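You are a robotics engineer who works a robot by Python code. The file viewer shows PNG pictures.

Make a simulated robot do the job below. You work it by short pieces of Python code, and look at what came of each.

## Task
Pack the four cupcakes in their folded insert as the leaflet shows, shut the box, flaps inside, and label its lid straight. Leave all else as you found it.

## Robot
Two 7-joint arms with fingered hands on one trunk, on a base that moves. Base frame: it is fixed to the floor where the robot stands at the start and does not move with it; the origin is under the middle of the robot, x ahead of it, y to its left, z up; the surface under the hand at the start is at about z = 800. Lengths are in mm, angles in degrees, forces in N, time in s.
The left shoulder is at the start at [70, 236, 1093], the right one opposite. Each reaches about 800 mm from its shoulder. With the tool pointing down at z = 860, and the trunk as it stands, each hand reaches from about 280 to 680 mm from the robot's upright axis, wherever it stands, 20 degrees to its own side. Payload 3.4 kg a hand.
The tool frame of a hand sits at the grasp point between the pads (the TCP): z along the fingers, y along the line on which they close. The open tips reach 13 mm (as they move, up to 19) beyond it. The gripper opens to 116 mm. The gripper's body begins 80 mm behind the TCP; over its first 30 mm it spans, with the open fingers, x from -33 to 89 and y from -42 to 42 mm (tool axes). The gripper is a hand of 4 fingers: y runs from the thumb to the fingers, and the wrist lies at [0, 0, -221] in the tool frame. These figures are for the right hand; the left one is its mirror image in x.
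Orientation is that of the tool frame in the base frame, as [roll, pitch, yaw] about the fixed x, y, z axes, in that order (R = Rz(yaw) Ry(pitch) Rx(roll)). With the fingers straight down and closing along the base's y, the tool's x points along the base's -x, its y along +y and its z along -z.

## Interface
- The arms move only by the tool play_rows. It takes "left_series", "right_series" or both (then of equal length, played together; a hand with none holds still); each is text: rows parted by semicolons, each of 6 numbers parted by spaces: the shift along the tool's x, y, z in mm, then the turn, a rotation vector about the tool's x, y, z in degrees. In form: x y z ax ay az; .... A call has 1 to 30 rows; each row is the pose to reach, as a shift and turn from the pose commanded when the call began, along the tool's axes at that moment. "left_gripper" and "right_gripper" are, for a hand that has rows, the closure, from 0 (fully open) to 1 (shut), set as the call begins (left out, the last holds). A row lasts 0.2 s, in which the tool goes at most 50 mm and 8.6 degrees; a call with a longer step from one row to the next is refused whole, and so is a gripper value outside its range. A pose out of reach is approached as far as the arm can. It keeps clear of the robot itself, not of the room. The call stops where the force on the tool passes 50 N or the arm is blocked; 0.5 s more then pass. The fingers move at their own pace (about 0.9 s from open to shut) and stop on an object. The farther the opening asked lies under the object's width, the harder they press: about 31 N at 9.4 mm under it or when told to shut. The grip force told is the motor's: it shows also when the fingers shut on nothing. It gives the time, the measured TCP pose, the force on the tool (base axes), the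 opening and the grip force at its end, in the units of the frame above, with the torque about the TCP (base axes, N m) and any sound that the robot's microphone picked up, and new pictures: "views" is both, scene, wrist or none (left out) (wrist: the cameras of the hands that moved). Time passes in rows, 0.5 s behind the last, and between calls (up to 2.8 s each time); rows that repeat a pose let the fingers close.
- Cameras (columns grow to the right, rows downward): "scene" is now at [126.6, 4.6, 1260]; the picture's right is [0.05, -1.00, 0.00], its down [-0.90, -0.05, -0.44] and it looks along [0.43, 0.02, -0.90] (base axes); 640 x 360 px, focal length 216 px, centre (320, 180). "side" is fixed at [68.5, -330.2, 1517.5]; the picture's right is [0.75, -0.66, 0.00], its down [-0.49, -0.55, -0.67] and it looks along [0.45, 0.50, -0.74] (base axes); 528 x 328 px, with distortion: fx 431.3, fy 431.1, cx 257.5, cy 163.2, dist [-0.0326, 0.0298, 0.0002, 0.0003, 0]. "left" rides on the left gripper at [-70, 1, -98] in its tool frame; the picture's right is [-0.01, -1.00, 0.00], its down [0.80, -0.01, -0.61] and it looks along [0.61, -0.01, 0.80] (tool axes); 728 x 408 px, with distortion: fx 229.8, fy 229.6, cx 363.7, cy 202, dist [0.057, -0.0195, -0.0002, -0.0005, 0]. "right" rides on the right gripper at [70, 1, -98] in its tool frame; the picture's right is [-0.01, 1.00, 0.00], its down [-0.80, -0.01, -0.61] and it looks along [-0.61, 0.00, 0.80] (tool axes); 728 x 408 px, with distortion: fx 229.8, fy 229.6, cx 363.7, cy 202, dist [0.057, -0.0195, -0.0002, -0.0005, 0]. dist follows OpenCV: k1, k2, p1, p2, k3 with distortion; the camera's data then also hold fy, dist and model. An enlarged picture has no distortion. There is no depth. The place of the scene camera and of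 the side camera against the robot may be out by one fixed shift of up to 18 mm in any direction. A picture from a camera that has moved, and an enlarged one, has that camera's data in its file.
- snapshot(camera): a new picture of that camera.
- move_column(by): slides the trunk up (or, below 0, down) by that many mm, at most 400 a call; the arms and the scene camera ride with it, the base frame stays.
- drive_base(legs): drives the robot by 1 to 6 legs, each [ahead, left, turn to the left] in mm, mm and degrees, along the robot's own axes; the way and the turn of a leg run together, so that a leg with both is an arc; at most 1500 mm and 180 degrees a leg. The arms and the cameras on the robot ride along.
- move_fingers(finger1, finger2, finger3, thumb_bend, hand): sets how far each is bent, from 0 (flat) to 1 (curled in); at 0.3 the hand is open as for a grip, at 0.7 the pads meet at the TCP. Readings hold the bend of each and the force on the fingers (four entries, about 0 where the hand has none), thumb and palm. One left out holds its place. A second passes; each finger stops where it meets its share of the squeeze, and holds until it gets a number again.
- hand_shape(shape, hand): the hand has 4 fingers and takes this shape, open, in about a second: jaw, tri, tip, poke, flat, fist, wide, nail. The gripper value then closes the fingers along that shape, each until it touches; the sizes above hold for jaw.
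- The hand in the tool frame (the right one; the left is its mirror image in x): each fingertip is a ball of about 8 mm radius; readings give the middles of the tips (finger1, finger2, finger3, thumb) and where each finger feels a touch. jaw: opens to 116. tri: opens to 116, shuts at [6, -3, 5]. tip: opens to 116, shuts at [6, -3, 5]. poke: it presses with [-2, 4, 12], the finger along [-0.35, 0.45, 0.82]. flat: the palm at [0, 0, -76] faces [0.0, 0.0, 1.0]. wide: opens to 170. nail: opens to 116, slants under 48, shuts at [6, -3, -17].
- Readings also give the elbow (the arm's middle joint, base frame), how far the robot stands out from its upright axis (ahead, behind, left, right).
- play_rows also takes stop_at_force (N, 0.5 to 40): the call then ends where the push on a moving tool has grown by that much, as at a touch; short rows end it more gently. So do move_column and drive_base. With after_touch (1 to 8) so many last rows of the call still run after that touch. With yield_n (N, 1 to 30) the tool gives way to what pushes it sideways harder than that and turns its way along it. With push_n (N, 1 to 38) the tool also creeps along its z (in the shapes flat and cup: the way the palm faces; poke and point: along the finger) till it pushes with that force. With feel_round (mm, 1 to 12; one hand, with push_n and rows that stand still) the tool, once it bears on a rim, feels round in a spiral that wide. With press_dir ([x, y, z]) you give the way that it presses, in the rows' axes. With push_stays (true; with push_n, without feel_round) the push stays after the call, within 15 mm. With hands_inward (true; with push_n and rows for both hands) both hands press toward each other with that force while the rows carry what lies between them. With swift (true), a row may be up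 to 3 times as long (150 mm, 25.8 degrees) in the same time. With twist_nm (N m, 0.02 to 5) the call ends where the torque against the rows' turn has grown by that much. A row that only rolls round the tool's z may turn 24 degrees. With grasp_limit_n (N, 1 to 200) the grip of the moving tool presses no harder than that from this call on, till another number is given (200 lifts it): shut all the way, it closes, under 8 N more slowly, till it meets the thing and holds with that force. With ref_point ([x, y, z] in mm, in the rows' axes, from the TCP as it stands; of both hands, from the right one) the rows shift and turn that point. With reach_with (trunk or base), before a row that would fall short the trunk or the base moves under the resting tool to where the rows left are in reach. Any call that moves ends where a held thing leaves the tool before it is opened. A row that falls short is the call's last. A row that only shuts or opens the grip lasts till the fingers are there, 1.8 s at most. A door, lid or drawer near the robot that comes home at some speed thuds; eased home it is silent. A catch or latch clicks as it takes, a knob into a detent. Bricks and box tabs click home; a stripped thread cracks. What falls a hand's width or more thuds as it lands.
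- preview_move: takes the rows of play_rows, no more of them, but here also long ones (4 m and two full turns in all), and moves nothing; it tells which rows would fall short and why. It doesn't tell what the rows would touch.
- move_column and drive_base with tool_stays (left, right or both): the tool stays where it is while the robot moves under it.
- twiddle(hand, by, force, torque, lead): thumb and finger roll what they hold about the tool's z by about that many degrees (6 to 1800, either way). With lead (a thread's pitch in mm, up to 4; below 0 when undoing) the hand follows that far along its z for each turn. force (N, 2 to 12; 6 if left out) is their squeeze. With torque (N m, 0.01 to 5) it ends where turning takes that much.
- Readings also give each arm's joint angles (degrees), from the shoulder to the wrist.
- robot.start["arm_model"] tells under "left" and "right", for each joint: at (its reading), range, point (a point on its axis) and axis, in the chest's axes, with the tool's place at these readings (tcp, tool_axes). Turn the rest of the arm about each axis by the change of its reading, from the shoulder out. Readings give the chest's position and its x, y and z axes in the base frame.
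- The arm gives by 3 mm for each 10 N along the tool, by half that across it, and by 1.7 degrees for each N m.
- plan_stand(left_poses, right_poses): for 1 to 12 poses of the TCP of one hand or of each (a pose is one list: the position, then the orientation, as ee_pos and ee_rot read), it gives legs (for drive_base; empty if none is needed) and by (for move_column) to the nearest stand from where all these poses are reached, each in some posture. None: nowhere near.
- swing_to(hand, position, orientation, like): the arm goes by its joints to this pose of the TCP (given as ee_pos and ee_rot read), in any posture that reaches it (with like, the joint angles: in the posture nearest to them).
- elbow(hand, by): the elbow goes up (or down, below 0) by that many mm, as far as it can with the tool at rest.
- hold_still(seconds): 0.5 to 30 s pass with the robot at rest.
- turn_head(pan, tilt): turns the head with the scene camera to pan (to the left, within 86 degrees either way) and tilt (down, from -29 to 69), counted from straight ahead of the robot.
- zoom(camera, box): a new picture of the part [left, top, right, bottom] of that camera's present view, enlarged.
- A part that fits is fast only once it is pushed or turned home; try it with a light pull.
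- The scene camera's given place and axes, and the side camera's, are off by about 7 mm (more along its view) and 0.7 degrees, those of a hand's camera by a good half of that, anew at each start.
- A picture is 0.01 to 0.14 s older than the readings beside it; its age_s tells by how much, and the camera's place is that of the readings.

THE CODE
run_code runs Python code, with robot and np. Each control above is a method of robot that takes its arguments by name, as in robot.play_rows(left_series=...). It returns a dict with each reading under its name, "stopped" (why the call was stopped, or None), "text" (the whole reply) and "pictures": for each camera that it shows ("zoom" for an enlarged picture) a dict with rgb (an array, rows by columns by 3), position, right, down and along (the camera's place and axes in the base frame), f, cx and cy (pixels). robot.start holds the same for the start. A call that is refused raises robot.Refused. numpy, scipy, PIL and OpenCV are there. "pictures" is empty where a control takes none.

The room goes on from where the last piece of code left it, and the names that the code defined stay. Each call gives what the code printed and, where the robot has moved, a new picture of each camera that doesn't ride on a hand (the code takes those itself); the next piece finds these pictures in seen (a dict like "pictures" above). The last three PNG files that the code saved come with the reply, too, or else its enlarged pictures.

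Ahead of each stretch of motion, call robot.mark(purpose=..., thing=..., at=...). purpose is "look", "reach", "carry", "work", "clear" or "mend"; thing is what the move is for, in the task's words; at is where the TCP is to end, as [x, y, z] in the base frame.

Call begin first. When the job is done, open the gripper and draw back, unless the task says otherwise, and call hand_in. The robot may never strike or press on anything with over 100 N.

Request:
begin()

```text
The code runs in /workdir/runs/start0.
time_s: 0.0
left_ee_pos: [371.2, 249.6, 972.5]
left_ee_rot: [-180.0, -0.2, 180.0]
left_contact_force: [0.0, 0.2, -0.2]
left_moment: [-0.03, -0.02, 0.03]
left_finger_gap: 116.2
left_grasp_force: 0.1
left_shape: jaw
left_bend: [0.3, 0.3, 0.3, 0.3]
left_finger forces: [0.1, 0.1, 0.0, 0.0, 0.1, 0.1]
left_fingertips: [[-18.5, 65.5, 6.5], [19.3, 65.9, 5.5], [18.4, -65.9, 4.8], [-19.0, -66.6, 5.6]]
left_joint angles: [69.0, 63.9, -46.4, 125.9, -82.9, 115.1, -29.9]
left_elbow: [206.6, 471.1, 1061.1]
right_ee_pos: [460.2, -111.0, 973.6]
right_ee_rot: [-179.8, 0.0, -180.0]
right_contact_force: [-0.9, -0.1, -0.6]
right_moment: [0.0, 0.01, -0.02]
right_finger_gap: 116.0
right_grasp_force: 0.1
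right_shape: jaw
right_bend: [0.3, 0.3, 0.3, 0.3]
right_finger forces: [0.0, 0.1, 0.1, 0.1, 0.0, 0.0]
right_fingertips: [[19.3, 65.6, 4.6], [-18.7, 66.2, 4.8], [-18.4, -65.4, 4.9], [18.8, -65.7, 5.4]]
right_joint angles: [80.9, 29.9, -60.9, 98.7, 85.2, -115.3, -24.3]
right_elbow: [320.9, -348.0, 1068.6]
trunk travel left (down, up): [-600.0, 340.0]
robot x, y, heading: [-2.3, -0.8, -0.0]
stands out: [508.0, 263.0, 547.0, 423.0]
chest position: [2.7, 0.8, 1094.4]
chest axes: [[1.0, 0.0, -0.0027], [0.0, 1.0, -0.0006], [0.0027, 0.0006, 1.0]]
head pan, tilt: [3.0, 64.0]
at 0 s; pictures: scene, side
```

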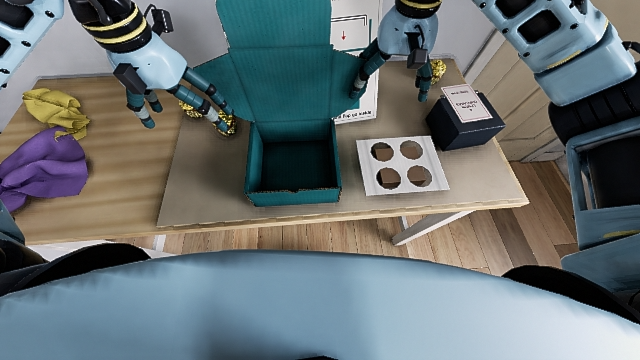

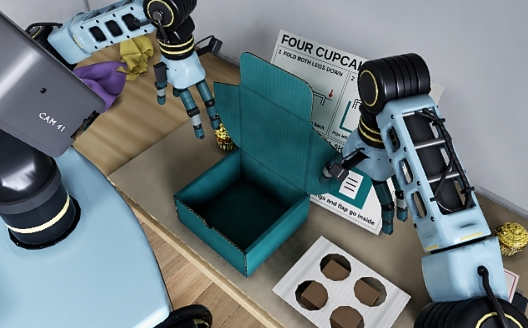

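```python
from PIL import Image
import cv2, json
print(robot.start.keys())
print({k:(v if k!='rgb' else v.shape) for k,v in robot.start['pictures']['scene'].items()})
print({k:(v if k!='rgb' else v.shape) for k,v in robot.start['pictures']['side'].items()})
print(robot.start['arm_model'])
r=robot.zoom(camera='side',box=[250,20,450,240])
print(r['text'])
print({k:(v if k!='rgb' else v.shape) for k,v in r['pictures']['zoom'].items()})
r=robot.zoom(camera='scene',box=[320,0,530,210])
r=robot.zoom(camera='scene',box=[160,0,370,210])
```

```text
dict_keys(['stopped', 'text', 'time_s', 'left_ee_pos', 'left_ee_rot', 'left_contact_force', 'left_moment', 'left_finger_gap', 'left_grasp_force', 'left_shape', 'left_bend', 'left_finger forces', 'left_fingertips', 'left_joint angles', 'left_elbow', 'right_ee_pos', 'right_ee_rot', 'right_contact_force', 'right_moment', 'right_finger_gap', 'right_grasp_force', 'right_shape', 'right_bend', 'right_finger forces', 'right_fingertips', 'right_joint angles', 'right_elbow', 'trunk travel left (down, up)', 'robot x, y, heading', 'stands out', 'chest position', 'chest axes', 'head pan, tilt', 'pictures', 'arm_model'])
{'position': array([ 126.6,    4.6, 1260. ]), 'right': array([ 5.230e-02, -9.986e-01,  5.000e-04]), 'down': array([-0.899 , -0.0473, -0.4354]), 'along': array([ 0.4348,  0.0223, -0.9002]), 'f': 215.8, 'cx': 320.0, 'cy': 180.0, 'age_s': 0.051, 'rgb': (360, 640, 3)}
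{'position': array([  68.5, -330.2, 1517.5]), 'right': array([ 0.7497, -0.6618,  0.    ]), 'down': array([-0.4894, -0.5544, -0.6731]), 'along': array([ 0.4455,  0.5047, -0.7395]), 'f': 431.3, 'cx': 257.5, 'cy': 163.2, 'fy': 431.1, 'dist': array([-0.0326,  0.0298,  0.0002,  0.0003,  0.    ]), 'model': 'radial', 'age_s': 0.042, 'rgb': (328, 528, 3)}
{'left': {'at': [69.02, 63.86, -46.43, 125.88, -82.94, 115.13, -29.92], 'range': [[-66.0, 170.0], [-23.0, 147.0], [-147.0, 147.0], [2.0, 144.0], [-164.0, 164.0], [-115.0, 115.0], [-172.0, 172.0]], 'point': [[67.1, 168.5, 0.4], [67.1, 235.4, 0.4], [100.9, 309.1, -12.4], [204.1, 471.8, -30.4], [271.7, 411.1, 14.2], [364.6, 249.1, 102.1], [364.8, 249.1, 47.1]], 'axis': [[0.0, -1.0, -0.0006], [0.3556, -0.0006, 0.9346], [-0.4117, -0.8978, 0.1561], [0.3207, -0.3031, -0.8974], [-0.4498, 0.785, -0.4259], [0.8666, 0.4989, 0.0043], [-0.0044, -0.0009, 1.0]], 'slides': [False, False, False, False, False, False, False], 'tcp': [365.5, 249.3, -119.3], 'tool_axes': [[-1.0, -0.0001, -0.0044], [-0.0001, 1.0, 0.0009], [0.0044, 0.0009, -1.0]]}, 'right': {'at': [80.87, 29.87, -60.93, 98.72, 85.18, -115.25, -24.34], 'range': [[-66.0, 170.0], [-23.0, 147.0], [-147.0, 147.0], [2.0, 144.0], [-164.0, 164.0], [-115.0, 115.0], [-172.0, 172.0]], 'point': [[67.1, -169.9, 0.2], [67.1, -236.8, 0.1], [137.3, -277.6, -11.0], [315.8, -351.2, -25.1], [378.3, -282.0, 14.4], [454.6, -111.8, 102.8], [454.9, -111.9, 47.8]], 'axis': [[0.0, -1.0, -0.0006], [-0.1561, 0.0006, -0.9877], [0.8565, -0.498, -0.1356], [-0.1026, -0.4218, 0.9008], [0.3702, 0.8244, 0.4282], [0.9114, -0.4115, 0.0043], [0.0047, -0.0002, -1.0]], 'slides': [False, False, False, False, False, False, False], 'tcp': [455.7, -111.9, -118.7], 'tool_axes': [[-1.0, -0.0008, -0.0047], [-0.0008, 1.0, -0.0002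], [0.0047, -0.0002, -1.0]]}}
1.48 times; it has an f, cx and cy of its own
{'position': array([  68.5, -330.2, 1517.5]), 'right': array([ 0.7497, -0.6618,  0.    ]), 'down': array([-0.4894, -0.5544, -0.6731]), 'along': array([ 0.4455,  0.5047, -0.7395]), 'f': 639.2, 'cx': 125.9, 'cy': 213.8, 'age_s': 0.042, 'rgb': (328, 528, 3)}
at 0 s; pictures: 002_zoom.png, 003_zoom.png, 004_zoom.png
```

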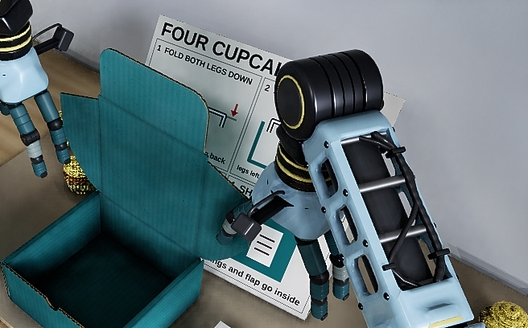

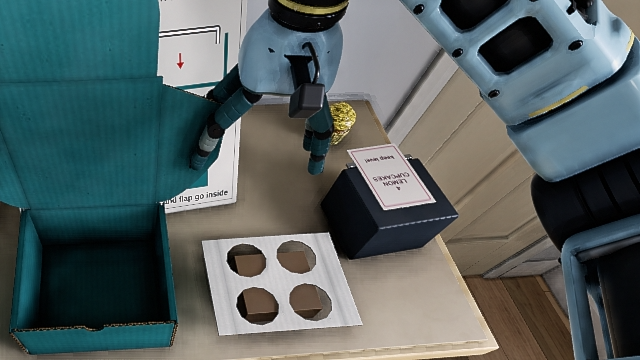

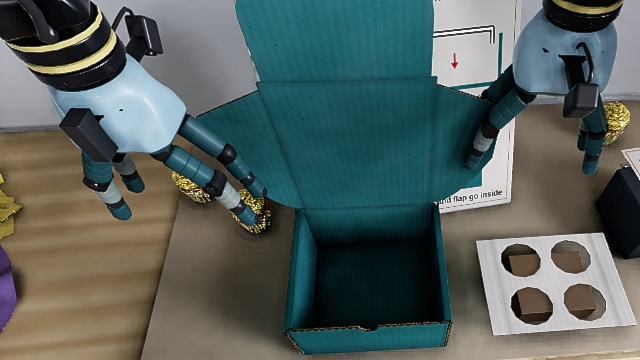

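```python
import os
def save(p,name,scale=1):
    im=Image.fromarray(p['rgb'])
    if scale!=1: im=im.resize((int(im.width*scale),int(im.height*scale)),Image.LANCZOS)
    im.save(name)
def cam(p): return {k:(np.round(v,4).tolist() if k not in('model',) else v) for k,v in p.items() if k!='rgb'}
rl=robot.snapshot(camera='left'); rr=robot.snapshot(camera='right')
print(cam(rl['pictures']['left'])); print(cam(rr['pictures']['right']))
save(rl['pictures']['left'],'l0.png',1.5); save(rr['pictures']['right'],'r0.png',1.5)
P0={'left':rl['pictures']['left'],'right':rr['pictures']['right'],'scene':robot.start['pictures']['scene'],'side':robot.start['pictures']['side']}
print(os.getcwd(), os.listdir('.'))
```

```text
{'position': [440.7, 251.5, 1068.3], 'right': [0.0089, -1.0, -0.0001], 'down': [-0.794, -0.0071, 0.608], 'along': [-0.608, -0.0052, -0.794], 'f': 229.8, 'cx': 363.7, 'cy': 202.0, 'fy': 229.6, 'dist': [0.057, -0.0195, -0.0002, -0.0005, 0.0], 'model': 'radial', 'age_s': 0.04}
{'position': [391.2, -110.3, 1069.4], 'right': [0.009, 1.0, -0.0012], 'down': [0.7946, -0.0064, 0.6072], 'along': [0.6071, -0.0064, -0.7946], 'f': 229.8, 'cx': 363.7, 'cy': 202.0, 'fy': 229.6, 'dist': [0.057, -0.0195, -0.0002, -0.0005, 0.0], 'model': 'radial', 'age_s': 0.055}
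/workdir/runs/start0 ['now.json', '.link', '.new', '.mark', '.shown', 'l0.png', 'printed.txt', 'pics', 'r0.png']
at 0 s; pictures: l0.png, r0.png
```

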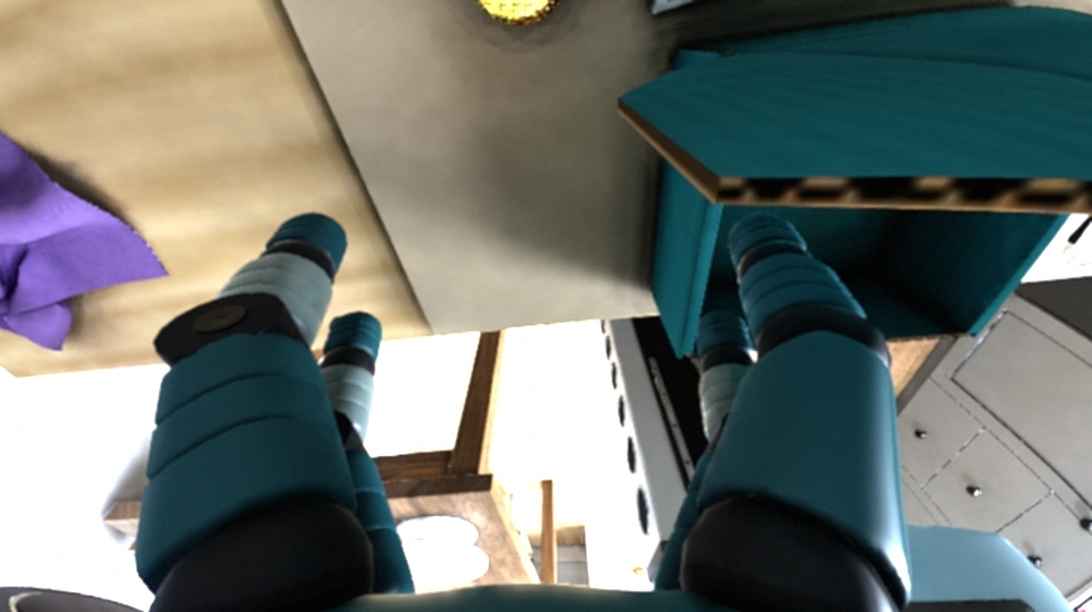

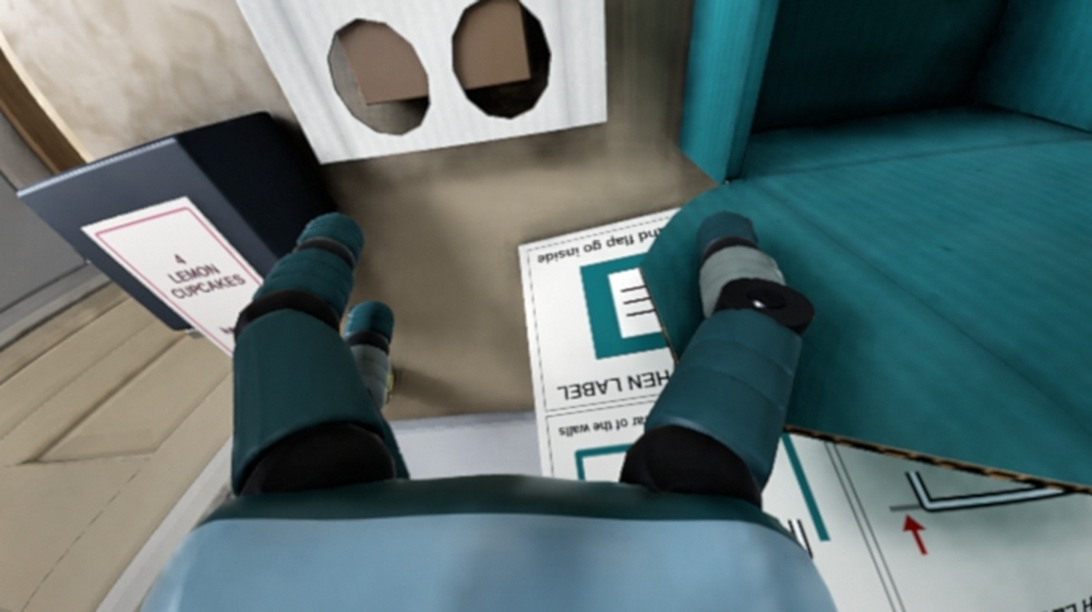

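```python
def zoom(camera,box,name=None,rot=False):
    r=robot.zoom(camera=camera,box=box); p=r['pictures']['zoom']
    if name:
        im=Image.fromarray(p['rgb'])
        if rot: im=im.rotate(180)
        im=im.resize((int(im.width*1.6),int(im.height*1.6)),Image.LANCZOS)
        im.save(name)
    return p
z1=zoom('side',[260,20,400,130],'a.png')
z2=zoom('right',[330,120,728,408],'b.png',rot=True)
z3=zoom('side',[290,120,430,240],'c.png')
```

```text
at 0 s; pictures: a.png, b.png, c.png
```

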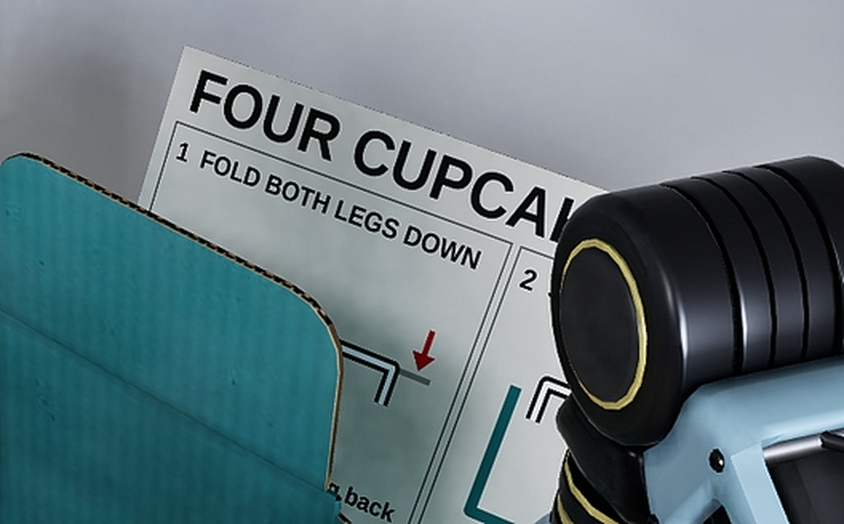

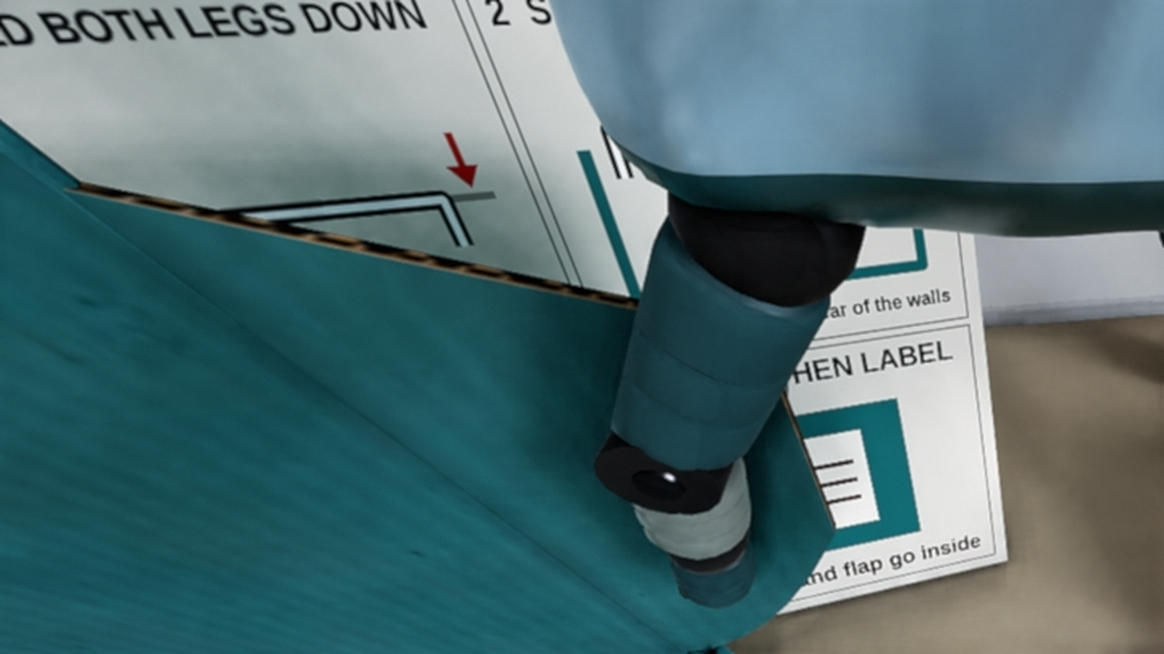

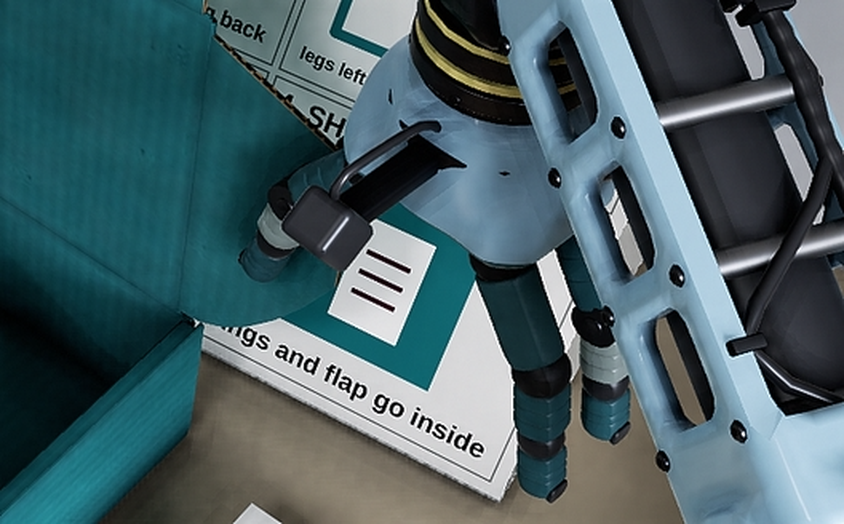

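```python
zi=zoom('scene',[345,125,465,205],'a.png')
zs=zoom('side',[265,225,425,328],'b.png')
zl=zoom('scene',[410,50,520,160],'c.png')
```

```text
at 0 s; pictures: a.png, b.png, c.png
```

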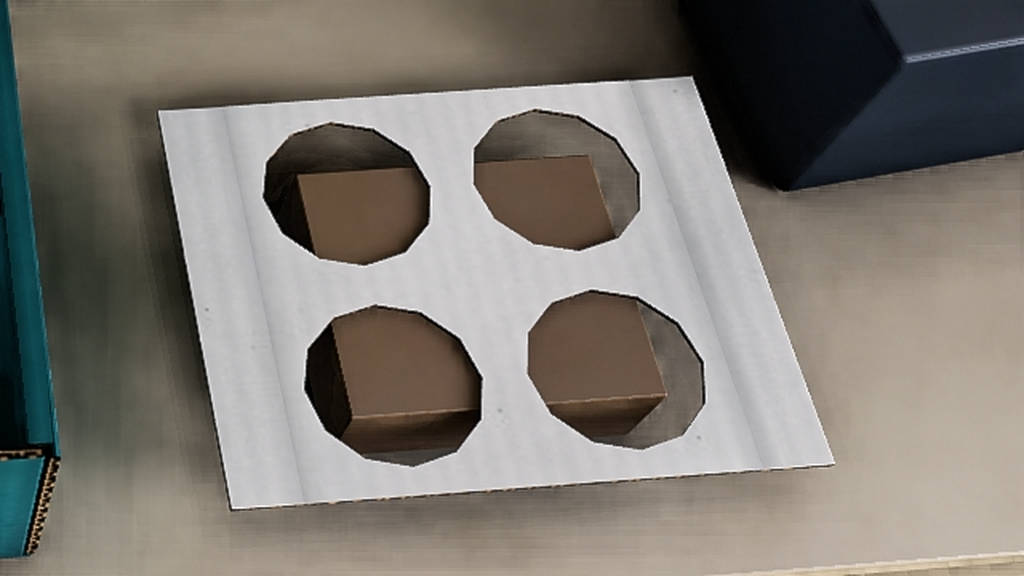

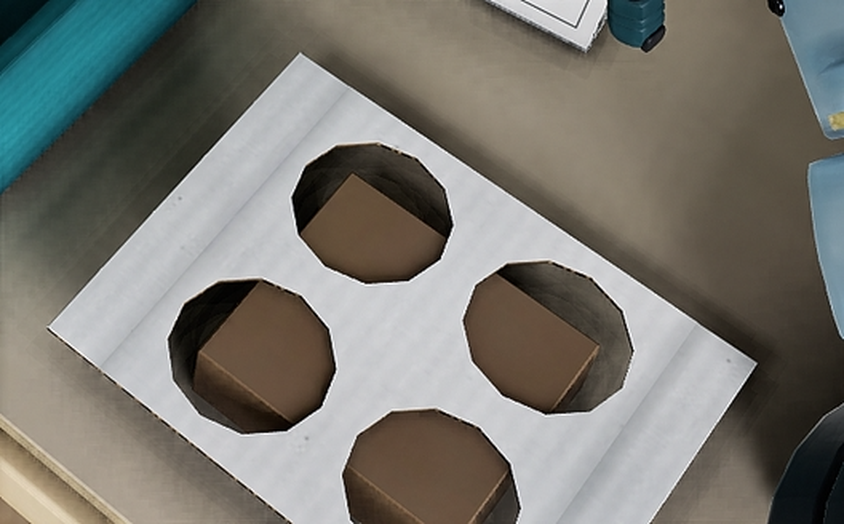

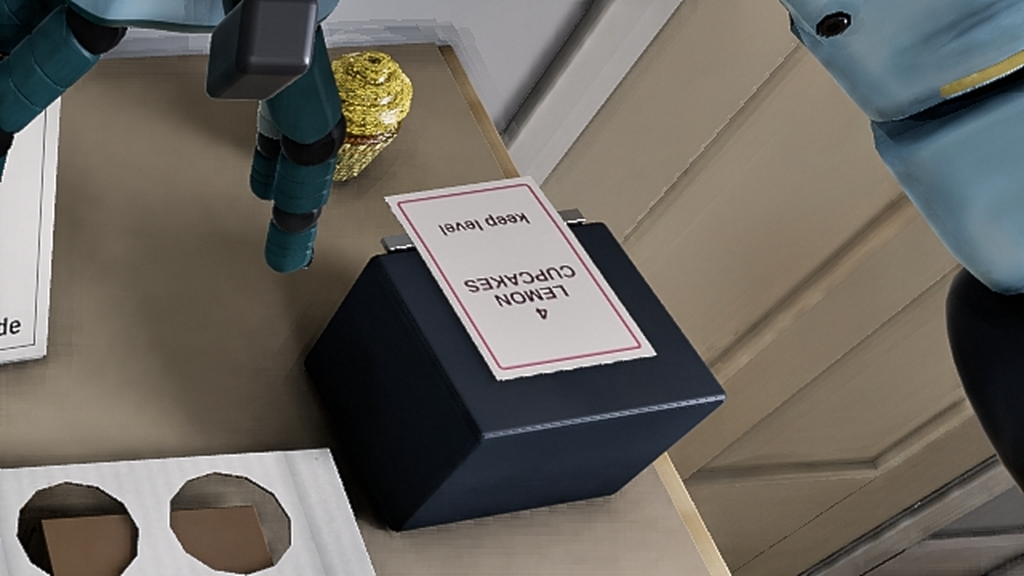

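```python
def ray(p,uv,s=1.0):
    u,v=uv[0]/s,uv[1]/s
    if s!=1: u=(uv[0]+.5)/s-.5; v=(uv[1]+.5)/s-.5
    f=p['f']; fy=p.get('fy',f)
    if p.get('dist') is not None:
        K=np.array([[f,0,p['cx']],[0,fy,p['cy']],[0,0,1.]])
        x,y=cv2.undistortPointsIter(np.array([[[u,v]]],float),K,np.array(p['dist'],float),None,None,(3,100,1e-9))[0,0]
    else: x,y=(u-p['cx'])/f,(v-p['cy'])/fy
    d=np.array(p['right'])*x+np.array(p['down'])*y+np.array(p['along'])
    return np.array(p['position'],float),d/np.linalg.norm(d)
def onz(p,uv,z,s=1.0):
    o,d=ray(p,uv,s); return o+d*(z-o[2])/d[2]
def onplane(p,uv,pt,n,s=1.0):
    o,d=ray(p,uv,s); n=np.array(n,float); return o+d*np.dot(np.array(pt)-o,n)/np.dot(d,n)
def tri(*rays):
    A=np.zeros((3,3));b=np.zeros(3)
    for o,d in rays:
        M=np.eye(3)-np.outer(d,d);A+=M;b+=M@o
    X=np.linalg.solve(A,b)
    return X,[float(np.linalg.norm(np.cross(X-o,d))) for o,d in rays]
def proj(p,X):
    X=np.atleast_2d(np.array(X,float))-np.array(p['position'])
    c=np.stack([X@np.array(p['right']),X@np.array(p['down']),X@np.array(p['along'])],1)
    x=c[:,0]/c[:,2];y=c[:,1]/c[:,2]
    if p.get('dist') is not None:
        k1,k2,p1,p2,k3=p['dist'];r2=x*x+y*y;g=1+k1*r2+k2*r2*r2+k3*r2**3
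        x,y=x*g+2*p1*x*y+p2*(r2+2*x*x),y*g+p1*(r2+2*y*y)+2*p2*x*y
    return np.stack([p['f']*x+p['cx'],p.get('fy',p['f'])*y+p['cy']],1)
np.set_printoptions(precision=1,suppress=True,linewidth=150)
S=1.6
for n,a,b in [('FL',(159,110),(300,53)),('FR',(692,76),(756,364)),('NL',(231,510),(48,328)),('blockFL',(298,174),(353,173)),('blockFR',(590,155),(600,346)),('blockNL',(352,417),(198,351)),('blockNR',(667,396),(508,475))]:
    X,e=tri(ray(zi,a,S),ray(zs,b,S)); print(n,X,e)
print('right cam')
for n,a,b,c in [('FL',(159,110),(300,53),(607,122)),('FR',(692,76),(756,364),(321,164)),('blockFL',(298,174),(353,173),(529,79)),('blockFR',(590,155),(600,346),(365,104))]:
    print(n,tri(ray(zi,a,S),ray(P0['right'],c,1.5)),tri(ray(zs,b,S),ray(P0['right'],c,1.5)))
zb1=zoom('scene',[225,110,365,215],'a.png')
zb2=zoom('side',[160,130,330,290],'b.png')
zb3=zoom('scene',[160,0,380,140],'c.png')
```

```text
FL [462.  -69.7 809.3] [0.42547572798659794, 0.4254757279865569]
FR [ 485.1 -259.   812.1] [0.7337140168179673, 0.7337140168180145]
NL [312.2 -88.9 810.1] [1.9072301158899485, 1.9072301158898735]
blockFL [ 438.7 -117.5  808.1] [0.8645288109738414, 0.8645288109739077]
blockFR [ 451.5 -219.4  809.3] [1.0934825145130915, 1.0934825145130018]
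blockNL [ 345.9 -129.   809.5] [1.3560027625851887, 1.3560027625853095]
blockNR [ 372.5 -230.2  815.6] [16.39671062873108, 16.396710628731057]
right cam
FL (array([435. , -69.5, 839.8]), [5.899077444975933, 5.8990774449758465]) (array([431.1, -83.2, 860.8]), [5.917415140230744, 5.917415140230845])
FR (array([ 449.5, -236.6,  857.8]), [3.9008206969657357, 3.900820696965762]) (array([ 463.3, -259. ,  836.7]), [7.4608842551378, 7.460884255137892])
blockFL (array([ 412.5, -114.2,  841.6]), [6.074251641338106, 6.074251641338059]) (array([ 413.7, -124.7,  849.6]), [6.464847688466427, 6.464847688466474])
blockFR (array([ 421. , -203.7,  851.3]), [4.682662616522667, 4.68266261652267]) (array([ 429.2, -219.9,  838.5]), [7.883332700473525, 7.883332700473455])
at 0 s; pictures: a.png, b.png, c.png
```

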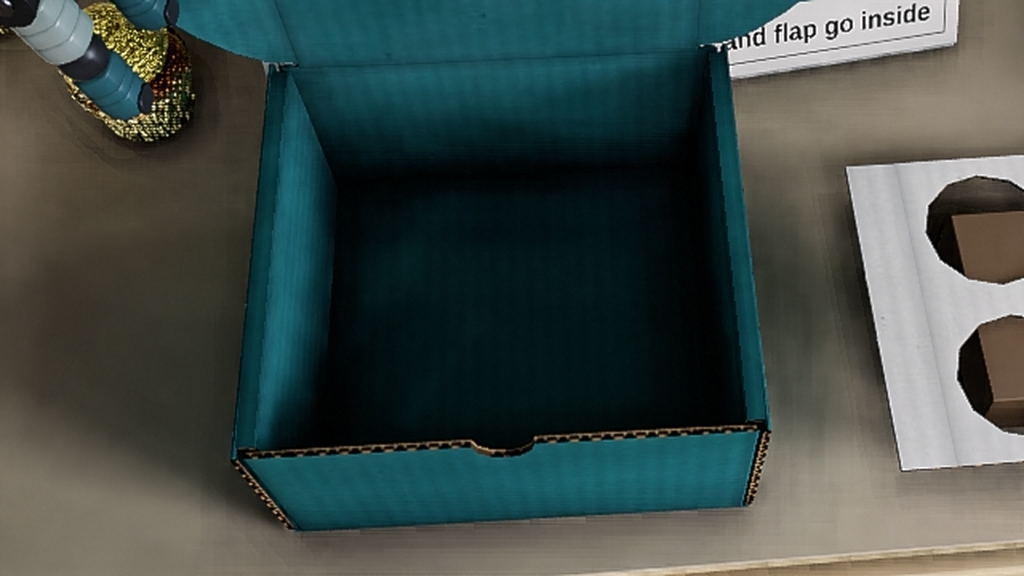

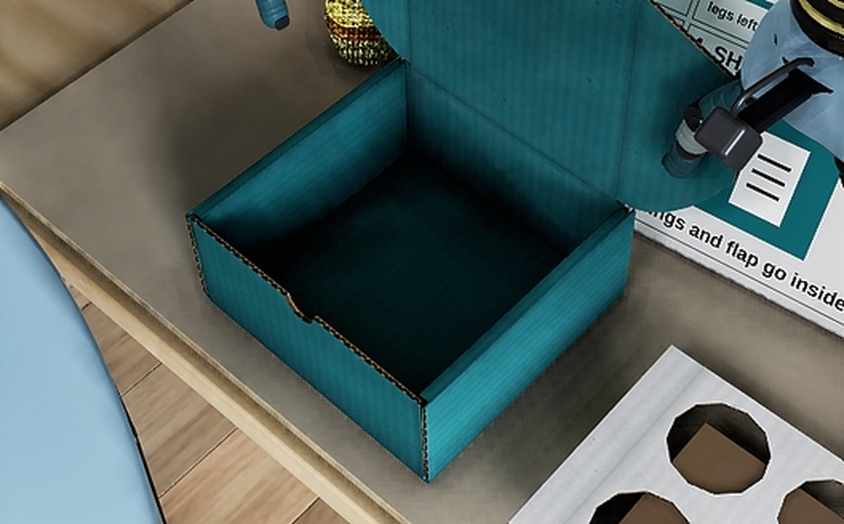

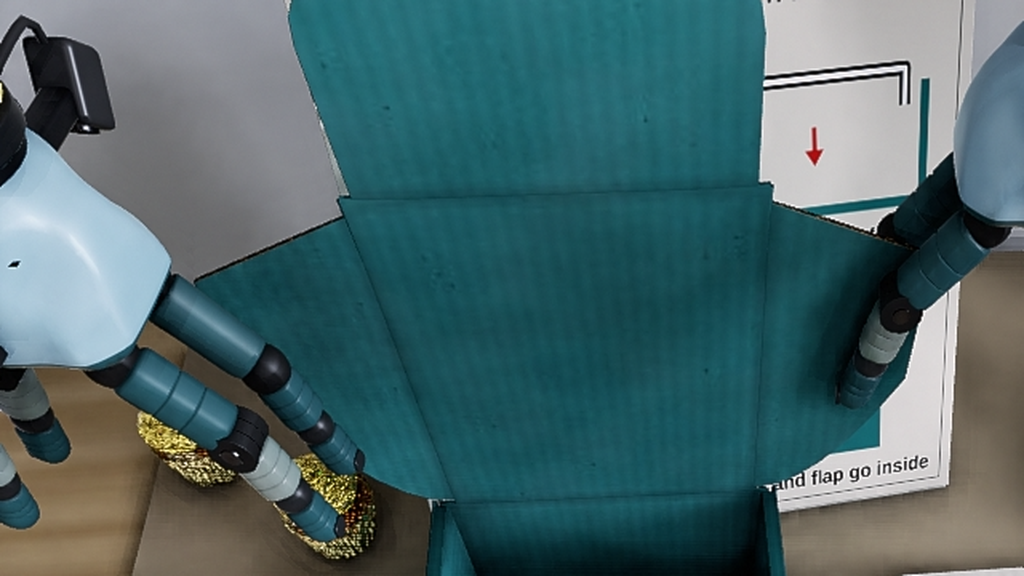

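```python
from scipy.spatial.transform import Rotation as Rot
from PIL import ImageDraw
def Rm(rpy): return Rot.from_euler('xyz',rpy,degrees=True).as_matrix()
def tips(r,h):
    R=Rm(r[h+'_ee_rot']); return np.array(r[h+'_ee_pos'])+np.array(r[h+'_fingertips'])@R.T
st=robot.start
TL,TR=tips(st,'left'),tips(st,'right'); print(TL,TR)
def overlay(p,pts,name,s=1.6,rad=None,col=(255,0,0),lines=None):
    im=Image.fromarray(p['rgb']); im=im.resize((int(im.width*s),int(im.height*s)),Image.LANCZOS); d=ImageDraw.Draw(im)
    if pts is not None and len(pts):
      for X in np.atleast_2d(pts):
        u,v=(proj(p,X)[0]+.5)*s-.5
        d.ellipse([u-2,v-2,u+2,v+2],fill=col)
        if rad:
            rr=rad*p['f']/np.dot(X-p['position'],p['along'])*s; d.ellipse([u-rr,v-rr,u+rr,v+rr],outline=col)
    if lines is not None:
        for L in lines:
            L=np.array(L,float); Q=np.concatenate([np.linspace(L[i],L[i+1],12) for i in range(len(L)-1)])
            uv=(proj(p,Q)+.5)*s-.5; d.line([tuple(x) for x in uv],fill=(255,255,0),width=1)
    im.save(name)
za=zoom('scene',[115,65,255,145]); overlay(za,TL,'a.png',rad=8)
zb=zoom('scene',[335,55,445,115]); overlay(zb,TR,'b.png',rad=8)
zc=zoom('side',[310,155,430,245]); overlay(zc,TR,'c.png',rad=8)
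```

```text
[[389.7 315.1 965.9]
 [351.9 315.5 967.1]
 [352.8 183.7 967.8]
 [390.2 183.  966.8]] [[ 440.9  -45.4  968.8]
 [ 478.9  -44.8  968.6]
 [ 478.6 -176.4  968.9]
 [ 441.4 -176.7  968.4]]
at 0 s; pictures: a.png, b.png, c.png
```

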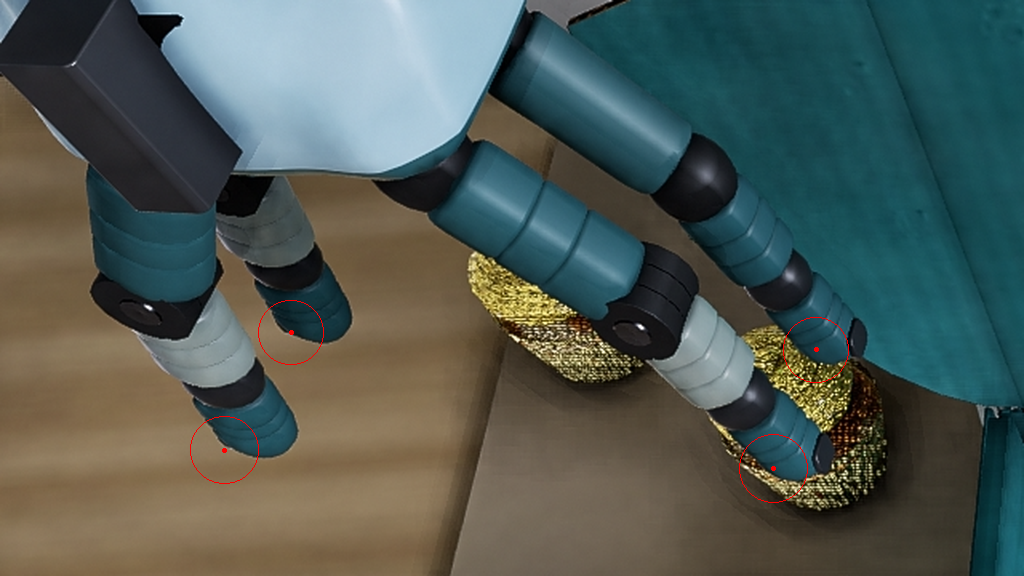

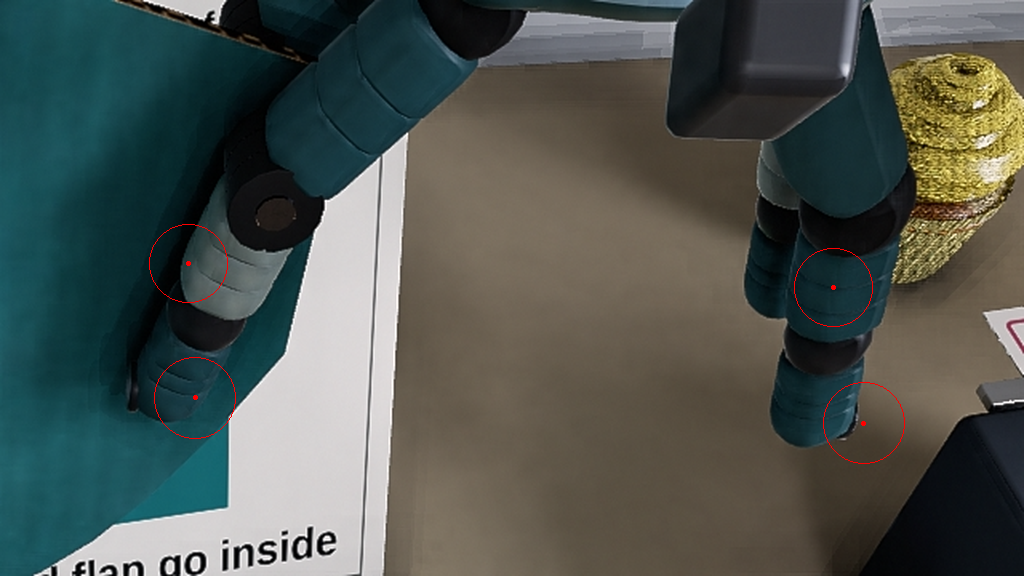

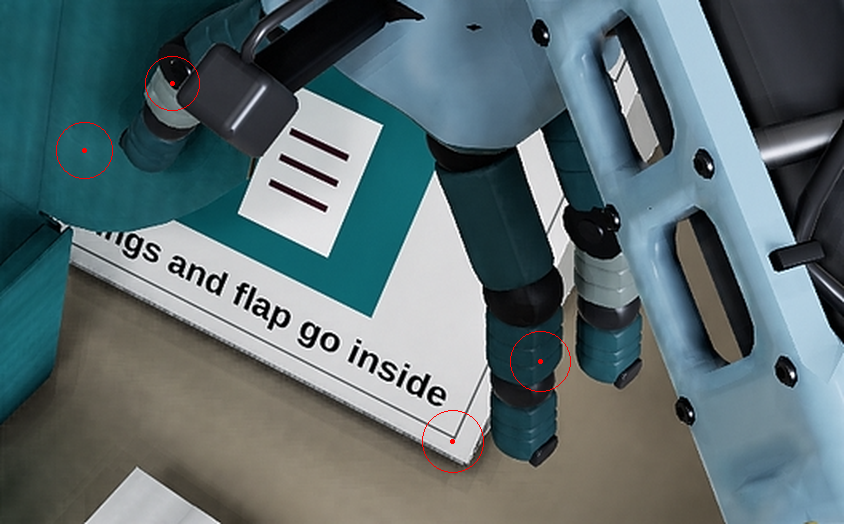

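```python
zd=zoom('side',[135,70,245,150]); overlay(zd,TL,'a.png',rad=8)
ze=zoom('right',[180,120,560,300]); overlay(ze,TR,'b.png',rad=8)
zf=zoom('left',[160,120,560,300]); overlay(zf,TL,'c.png',rad=8)
```

```text
at 0 s; pictures: a.png, b.png, c.png
```

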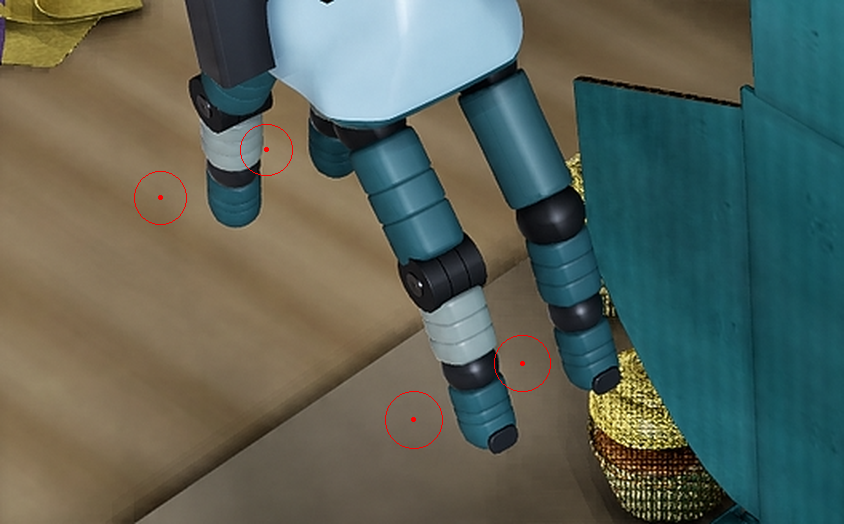

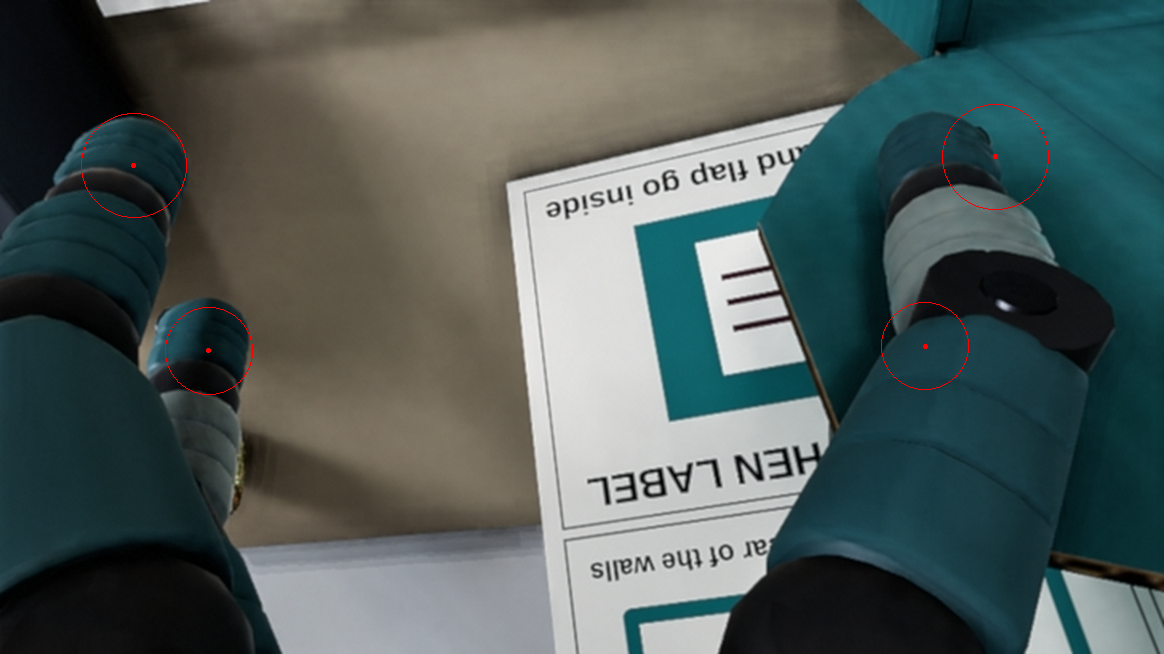

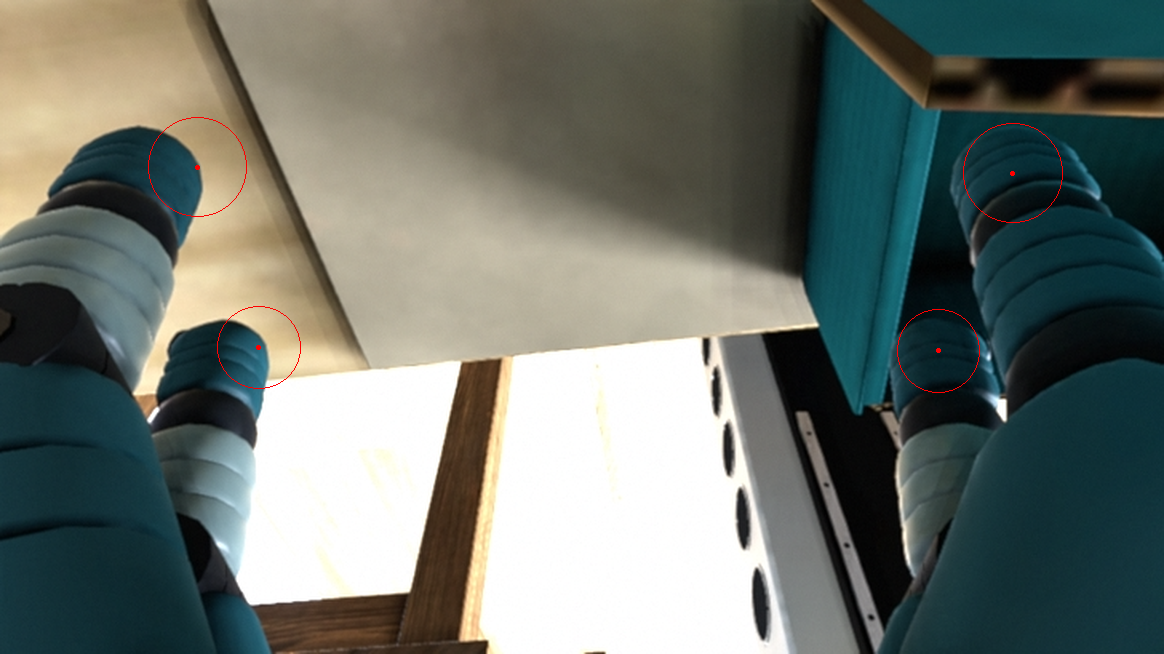

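```python
from scipy.optimize import least_squares
CORR={k:np.zeros(6) for k in('scene','side','left','right')}
def fix(p,name,c=None):
    c=CORR[name] if c is None else c
    R=np.stack([p['right'],p['down'],p['along']],1).astype(float)
    U,_,Vt=np.linalg.svd(R); R=U@Vt
    q=dict(p); q['position']=np.array(p['position'])+R@c[:3]
    R2=R@Rot.from_rotvec(c[3:],degrees=True).as_matrix()
    q['right'],q['down'],q['along']=R2[:,0],R2[:,1],R2[:,2]; return q
OBS=[];KNOWN={}
def ob(pid,name,p,uv,s=1.6,sig=None): OBS.append((pid,name,p,((uv[0]+.5)/s-.5,(uv[1]+.5)/s-.5),sig))
for i in range(4): KNOWN['L%d'%i]=TL[i]; KNOWN['R%d'%i]=TR[i]
for pid,n,p,uv in [('L1','scene',za,(263,424)),('L0','scene',za,(319,309)),('L2','scene',za,(797,447)),('L3','scene',za,(830,333)),
 ('R0','scene',zb,(174,384)),('R3','scene',zb,(811,407)),('R2','scene',zb,(781,281)),
 ('R0','side',zc,(152,144)),('R3','side',zc,(521,432)),('R2','side',zc,(607,357)),
 ('L1','side',zd,(234,201)),('L0','side',zd,(335,152)),('L2','side',zd,(486,422)),('L3','side',zd,(589,365)),
 ('R3','right',ze,(130,170)),('R2','right',ze,(204,343)),('R0','right',ze,(936,167)),
 ('L0','left',zf,(143,181)),('L1','left',zf,(222,364)),('L3','left',zf,(1012,178)),('L2','left',zf,(940,360))]:
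    ob(pid,n,p,uv,sig=1.5)
for n,a,b,c in [('iFL',(159,110),(300,53),(607,122)),('iFR',(692,76),(756,364),(321,164)),('iNL',(231,510),(48,328),None),('kFL',(298,174),(353,173),(529,79)),('kFR',(590,155),(600,346),(365,104)),('kNL',(352,417),(198,351),None)]:
    ob(n,'scene',zi,a);ob(n,'side',zs,b)
    if c: ob(n,'right',P0['right'],c,1.5)
for n,a,b in [('bFLt',(233,461),(188,216)),('bFRt',(770,430),(424,405)),('bFLb',(292,530),(209,298)),('bFRb',(751,505),(428,482)),('bRRt',(724,50),(634,210)),('nL',(472,440),(288,292)),('nR',(535,436),(316,318))]:
    ob(n,'scene',zb1,a,sig=1);ob(n,'side',zb2,b,sig=1)
ob('bFLt','left',zf,(858,414),sig=1.5)
ob('lfBR','scene',zb3,(948,485));ob('lfBR','side',zc,(469,459));ob('lfBR','right',ze,(507,183))
ob('lfT','scene',zb,(227,507));ob('lfT','side',zc,(372,318));ob('lfT','right',ze,(634,226))
ob('lfW','side',zc,(329,258));ob('lfW','right',ze,(694,243))
ob('wR','scene',zb,(286,352));ob('wR','right',ze,(758,226))
ob('wL','scene',zb3,(194,279),sig=1);ob('wL','side',zd,(576,78),sig=1);ob('wL','left',zf,(930,80),sig=1.5)
for n,a,b in [('labNL',(498,379),(187,197)),('labNR',(656,354),(82,228)),('dNL',(482,438),(174,139)),('dNR',(725,396),(19,190))]:
    ob(n,'scene',zl,a,sig=1);ob(n,'right',P0['right'],b,1.5,sig=1)
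PRI={'scene':[12,12,15,.6,.6,.6],'side':[12,12,15,.6,.6,.6],'left':[2.5,2.5,3.5,.4,.4,.4],'right':[2.5,2.5,3.5,.4,.4,.4]}
PTS={}
def BA(verbose=True):
    names=list(CORR); ids=sorted({o[0] for o in OBS if o[0] not in KNOWN})
    x0=[CORR[n] for n in names]+[tri(*[ray(fix(o[2],o[1]),o[3]) for o in OBS if o[0]==i])[0] for i in ids]
    x0=np.concatenate(x0)
    def res(x,raw=False):
        cs={n:x[6*k:6*k+6] for k,n in enumerate(names)}; pts=dict(KNOWN); pts.update({i:x[24+3*k:27+3*k] for k,i in enumerate(ids)})
        out=[];cache={}
        for pid,n,p,uv,sig in OBS:
            if id(p) not in cache: cache[id(p)]=fix(p,n,cs[n])
            q=cache[id(p)];X=pts[pid]
            e=(proj(q,X)[0]-uv)/q['f']*np.dot(X-q['position'],q['along'])
            out.append(e if raw else e/(sig or .6))
        if raw: return out
        return np.concatenate(out+[cs[n]/np.array(PRI[n]) for n in names])
    s=least_squares(res,x0,loss='soft_l1',f_scale=2)
    for k,n in enumerate(names): CORR[n]=s.x[6*k:6*k+6]
    for k,i in enumerate(ids): PTS[i]=s.x[24+3*k:27+3*k]
    if verbose:
        for n in names: print(n,np.round(CORR[n],2).tolist())
        for i in ids: print(i,PTS[i])
        for o,e in zip(OBS,res(s.x,True)):
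            if np.linalg.norm(e)>1.5: print('res',o[0],o[1],e)
BA()
```

```text
scene [1.87, 6.73, -15.38, -0.34, 0.13, -0.02]
side [-13.37, 0.44, -7.06, -0.02, -0.46, 0.13]
left [3.26, -1.91, 6.24, 0.07, 0.1, 0.23]
right [5.52, 0.37, -7.68, -0.2, -0.2, -0.31]
bFLb [261.4 155.8 804.4]
bFLt [258.5 152.  891.1]
bFRb [278.7 -32.  815.4]
bFRt [278.2 -32.1 896. ]
bRRt [451.2 -12.1 889.1]
dNL [ 430.2 -293.8  882.2]
dNR [ 457.  -403.1  881.9]
iFL [429.2 -69.8 840.9]
iFR [ 453.6 -251.7  840.7]
iNL [286.6 -88.3 841. ]
kFL [ 407.7 -115.8  838.9]
kFR [ 420.5 -213.4  838.9]
kNL [ 319.2 -126.7  839.8]
labNL [ 460.2 -305.4  884.2]
labNR [ 478.8 -379.1  883.7]
lfBR [ 528.1 -130.4  813.1]
lfT [531.6 -81.  840.3]
lfW [533.2 -59.1 849.7]
nL [269.   70.3 894.4]
nR [272.   49.  891.4]
wL [ 425.6  229.8 1025.8]
wR [456.  -70.8 963.5]
res L2 scene [-1.9 -0.4]
res R2 scene [ 1.2 -1.4]
res L0 left [ 1.2 -1.1]
at 0 s; pictures: none, as the robot has not moved
```

```python
Z=lambda p,n: fix(p,n)
zi_=Z(zi,'scene')
c={k:onz(zi_,uv,841,S) for k,uv in dict(FL=(159,110),FR=(692,76),NL=(231,510),NR=(834,464),cFL=(222,106),cNL=(304,504),cFR=(630,80),cNR=(767,469)).items()}
IC=(c['FL']+c['FR']+c['NL']+c['NR'])/4
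ev=(c['FL']-c['FR']+c['NL']-c['NR']);ev/=np.linalg.norm(ev);eu=np.array([ev[1],-ev[0],0])
print(IC,np.degrees(np.arctan2(eu[1],eu[0])))
for k,v in c.items(): print(k,v,round((v-IC)@eu,1),round((v-IC)@ev,1))
holes=[[(332,122),(375,129),(411,153),(430,188),(428,225),(405,254),(364,265),(318,256),(281,231),(263,195),(267,160),(292,133)],
[(536,109),(580,116),(618,140),(639,175),(639,211),(617,239),(578,251),(533,243),(495,217),(474,181),(474,146),(497,119)],
[(376,305),(423,313),(461,339),(482,378),(480,420),(456,453),(413,466),(364,457),(324,428),(304,388),(308,347),(333,317)],
[(592,290),(639,297),(680,324),(704,362),(705,404),(683,437),(642,449),(592,441),(551,412),(528,372),(528,332),(551,301)]]
for h in holes:
    Q=np.array([onz(zi_,uv,841,S) for uv in h]);m=Q.mean(0);print('hole',round((m-IC)@eu,1),round((m-IC)@ev,1),np.linalg.norm(Q-m,axis=1).mean().round(1),np.degrees(np.arctan2((Q-m)@ev,(Q-m)@eu)).round())
for uv in [(298,174),(590,155),(352,417),(667,396)]:
    v=onz(zi_,uv,839.3,S);print('block',round((v-IC)@eu,1),round((v-IC)@ev,1))
zb1_=Z(zb1,'scene')
for k,uv in dict(FLo=(233,461),FRo=(770,430),FLi=(255,452),FRi=(747,424),RLo=(270,67),RLi=(290,70),RRo=(724,50),RRi=(706,52)).items(): print(k,onz(zb1_,uv,892,S))
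# lid corners
z0=Z(P0['side'],'side')
print('lid TL',tri(ray(Z(zb3,'scene'),(338,198),S),ray(Z(zd,'side'),(742,87),S)))
print('lid TR',tri(ray(Z(zb3,'scene'),(773,183),S),ray(Z(z1,'side'),(337,497),S)))
print('cup R',tri(ray(Z(zl,'scene'),(373,60),S),ray(z0,(521,217))))
zg=zoom('side',[200,20,340,130],'a.png')
zh=zoom('side',[448,190,528,328],'b.png')
zj=zoom('scene',[320,0,400,70],'c.png')
```

```text
[ 370. -170.  841.] 7.559043054441096
FL [429.6 -69.9 841. ] 72.2 91.4
FR [ 453.4 -251.4  841. ] 71.9 -91.7
NL [286.4 -88.3 841. ] -72.2 91.9
NR [ 310.8 -270.1  841. ] -71.9 -91.5
cFL [432.3 -91.1 841. ] 72.1 70.0
cNL [ 289.5 -110.1  841. ] -72.0 70.0
cFR [ 450.5 -230.1  841. ] 71.9 -70.2
cNR [ 308.1 -249.7  841. ] -71.9 -70.9
hole 35.1 34.9 27.7 [  -1.  -31.  -61.  -91. -122. -151.  180.  149.  118.   88.   59.   29.]
hole 35.0 -34.9 27.7 [  -1.  -31.  -62.  -92. -122. -151.  179.  149.  119.   88.   59.   29.]
hole -34.8 34.8 27.8 [  -1.  -32.  -61.  -91. -121. -151.  180.  149.  119.   89.   59.   30.]
hole -34.8 -35.1 27.8 [  -0.  -31.  -61.  -91. -121. -151. -180.  149.  119.   89.   59.   30.]
block 44.3 49.0
block 44.1 -49.4
block -44.3 49.3
block -45.0 -49.0
FLo [257.5 151.7 892. ]
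FRo [278.9 -32.5 892. ]
FLi [261.2 144.8 892. ]
FRi [280.7 -24.5 892. ]
RLo [428.6 171.5 892. ]
RLi [427.5 163.1 892. ]
RRo [447.4 -12.3 892. ]
RRi [445.9  -5.  892. ]
lid TL (array([ 431.4,  159.7, 1058.6]), [0.14719852353064028, 0.1471985235306552])
lid TR (array([ 448.9,   -1.6, 1059.8]), [0.7909541955243745, 0.7909541955244832])
cup R (array([ 703.1, -301.5,  870.8]), [9.578569927363613, 9.578569927363572])
at 0 s; pictures: a.png, b.png, c.png
```

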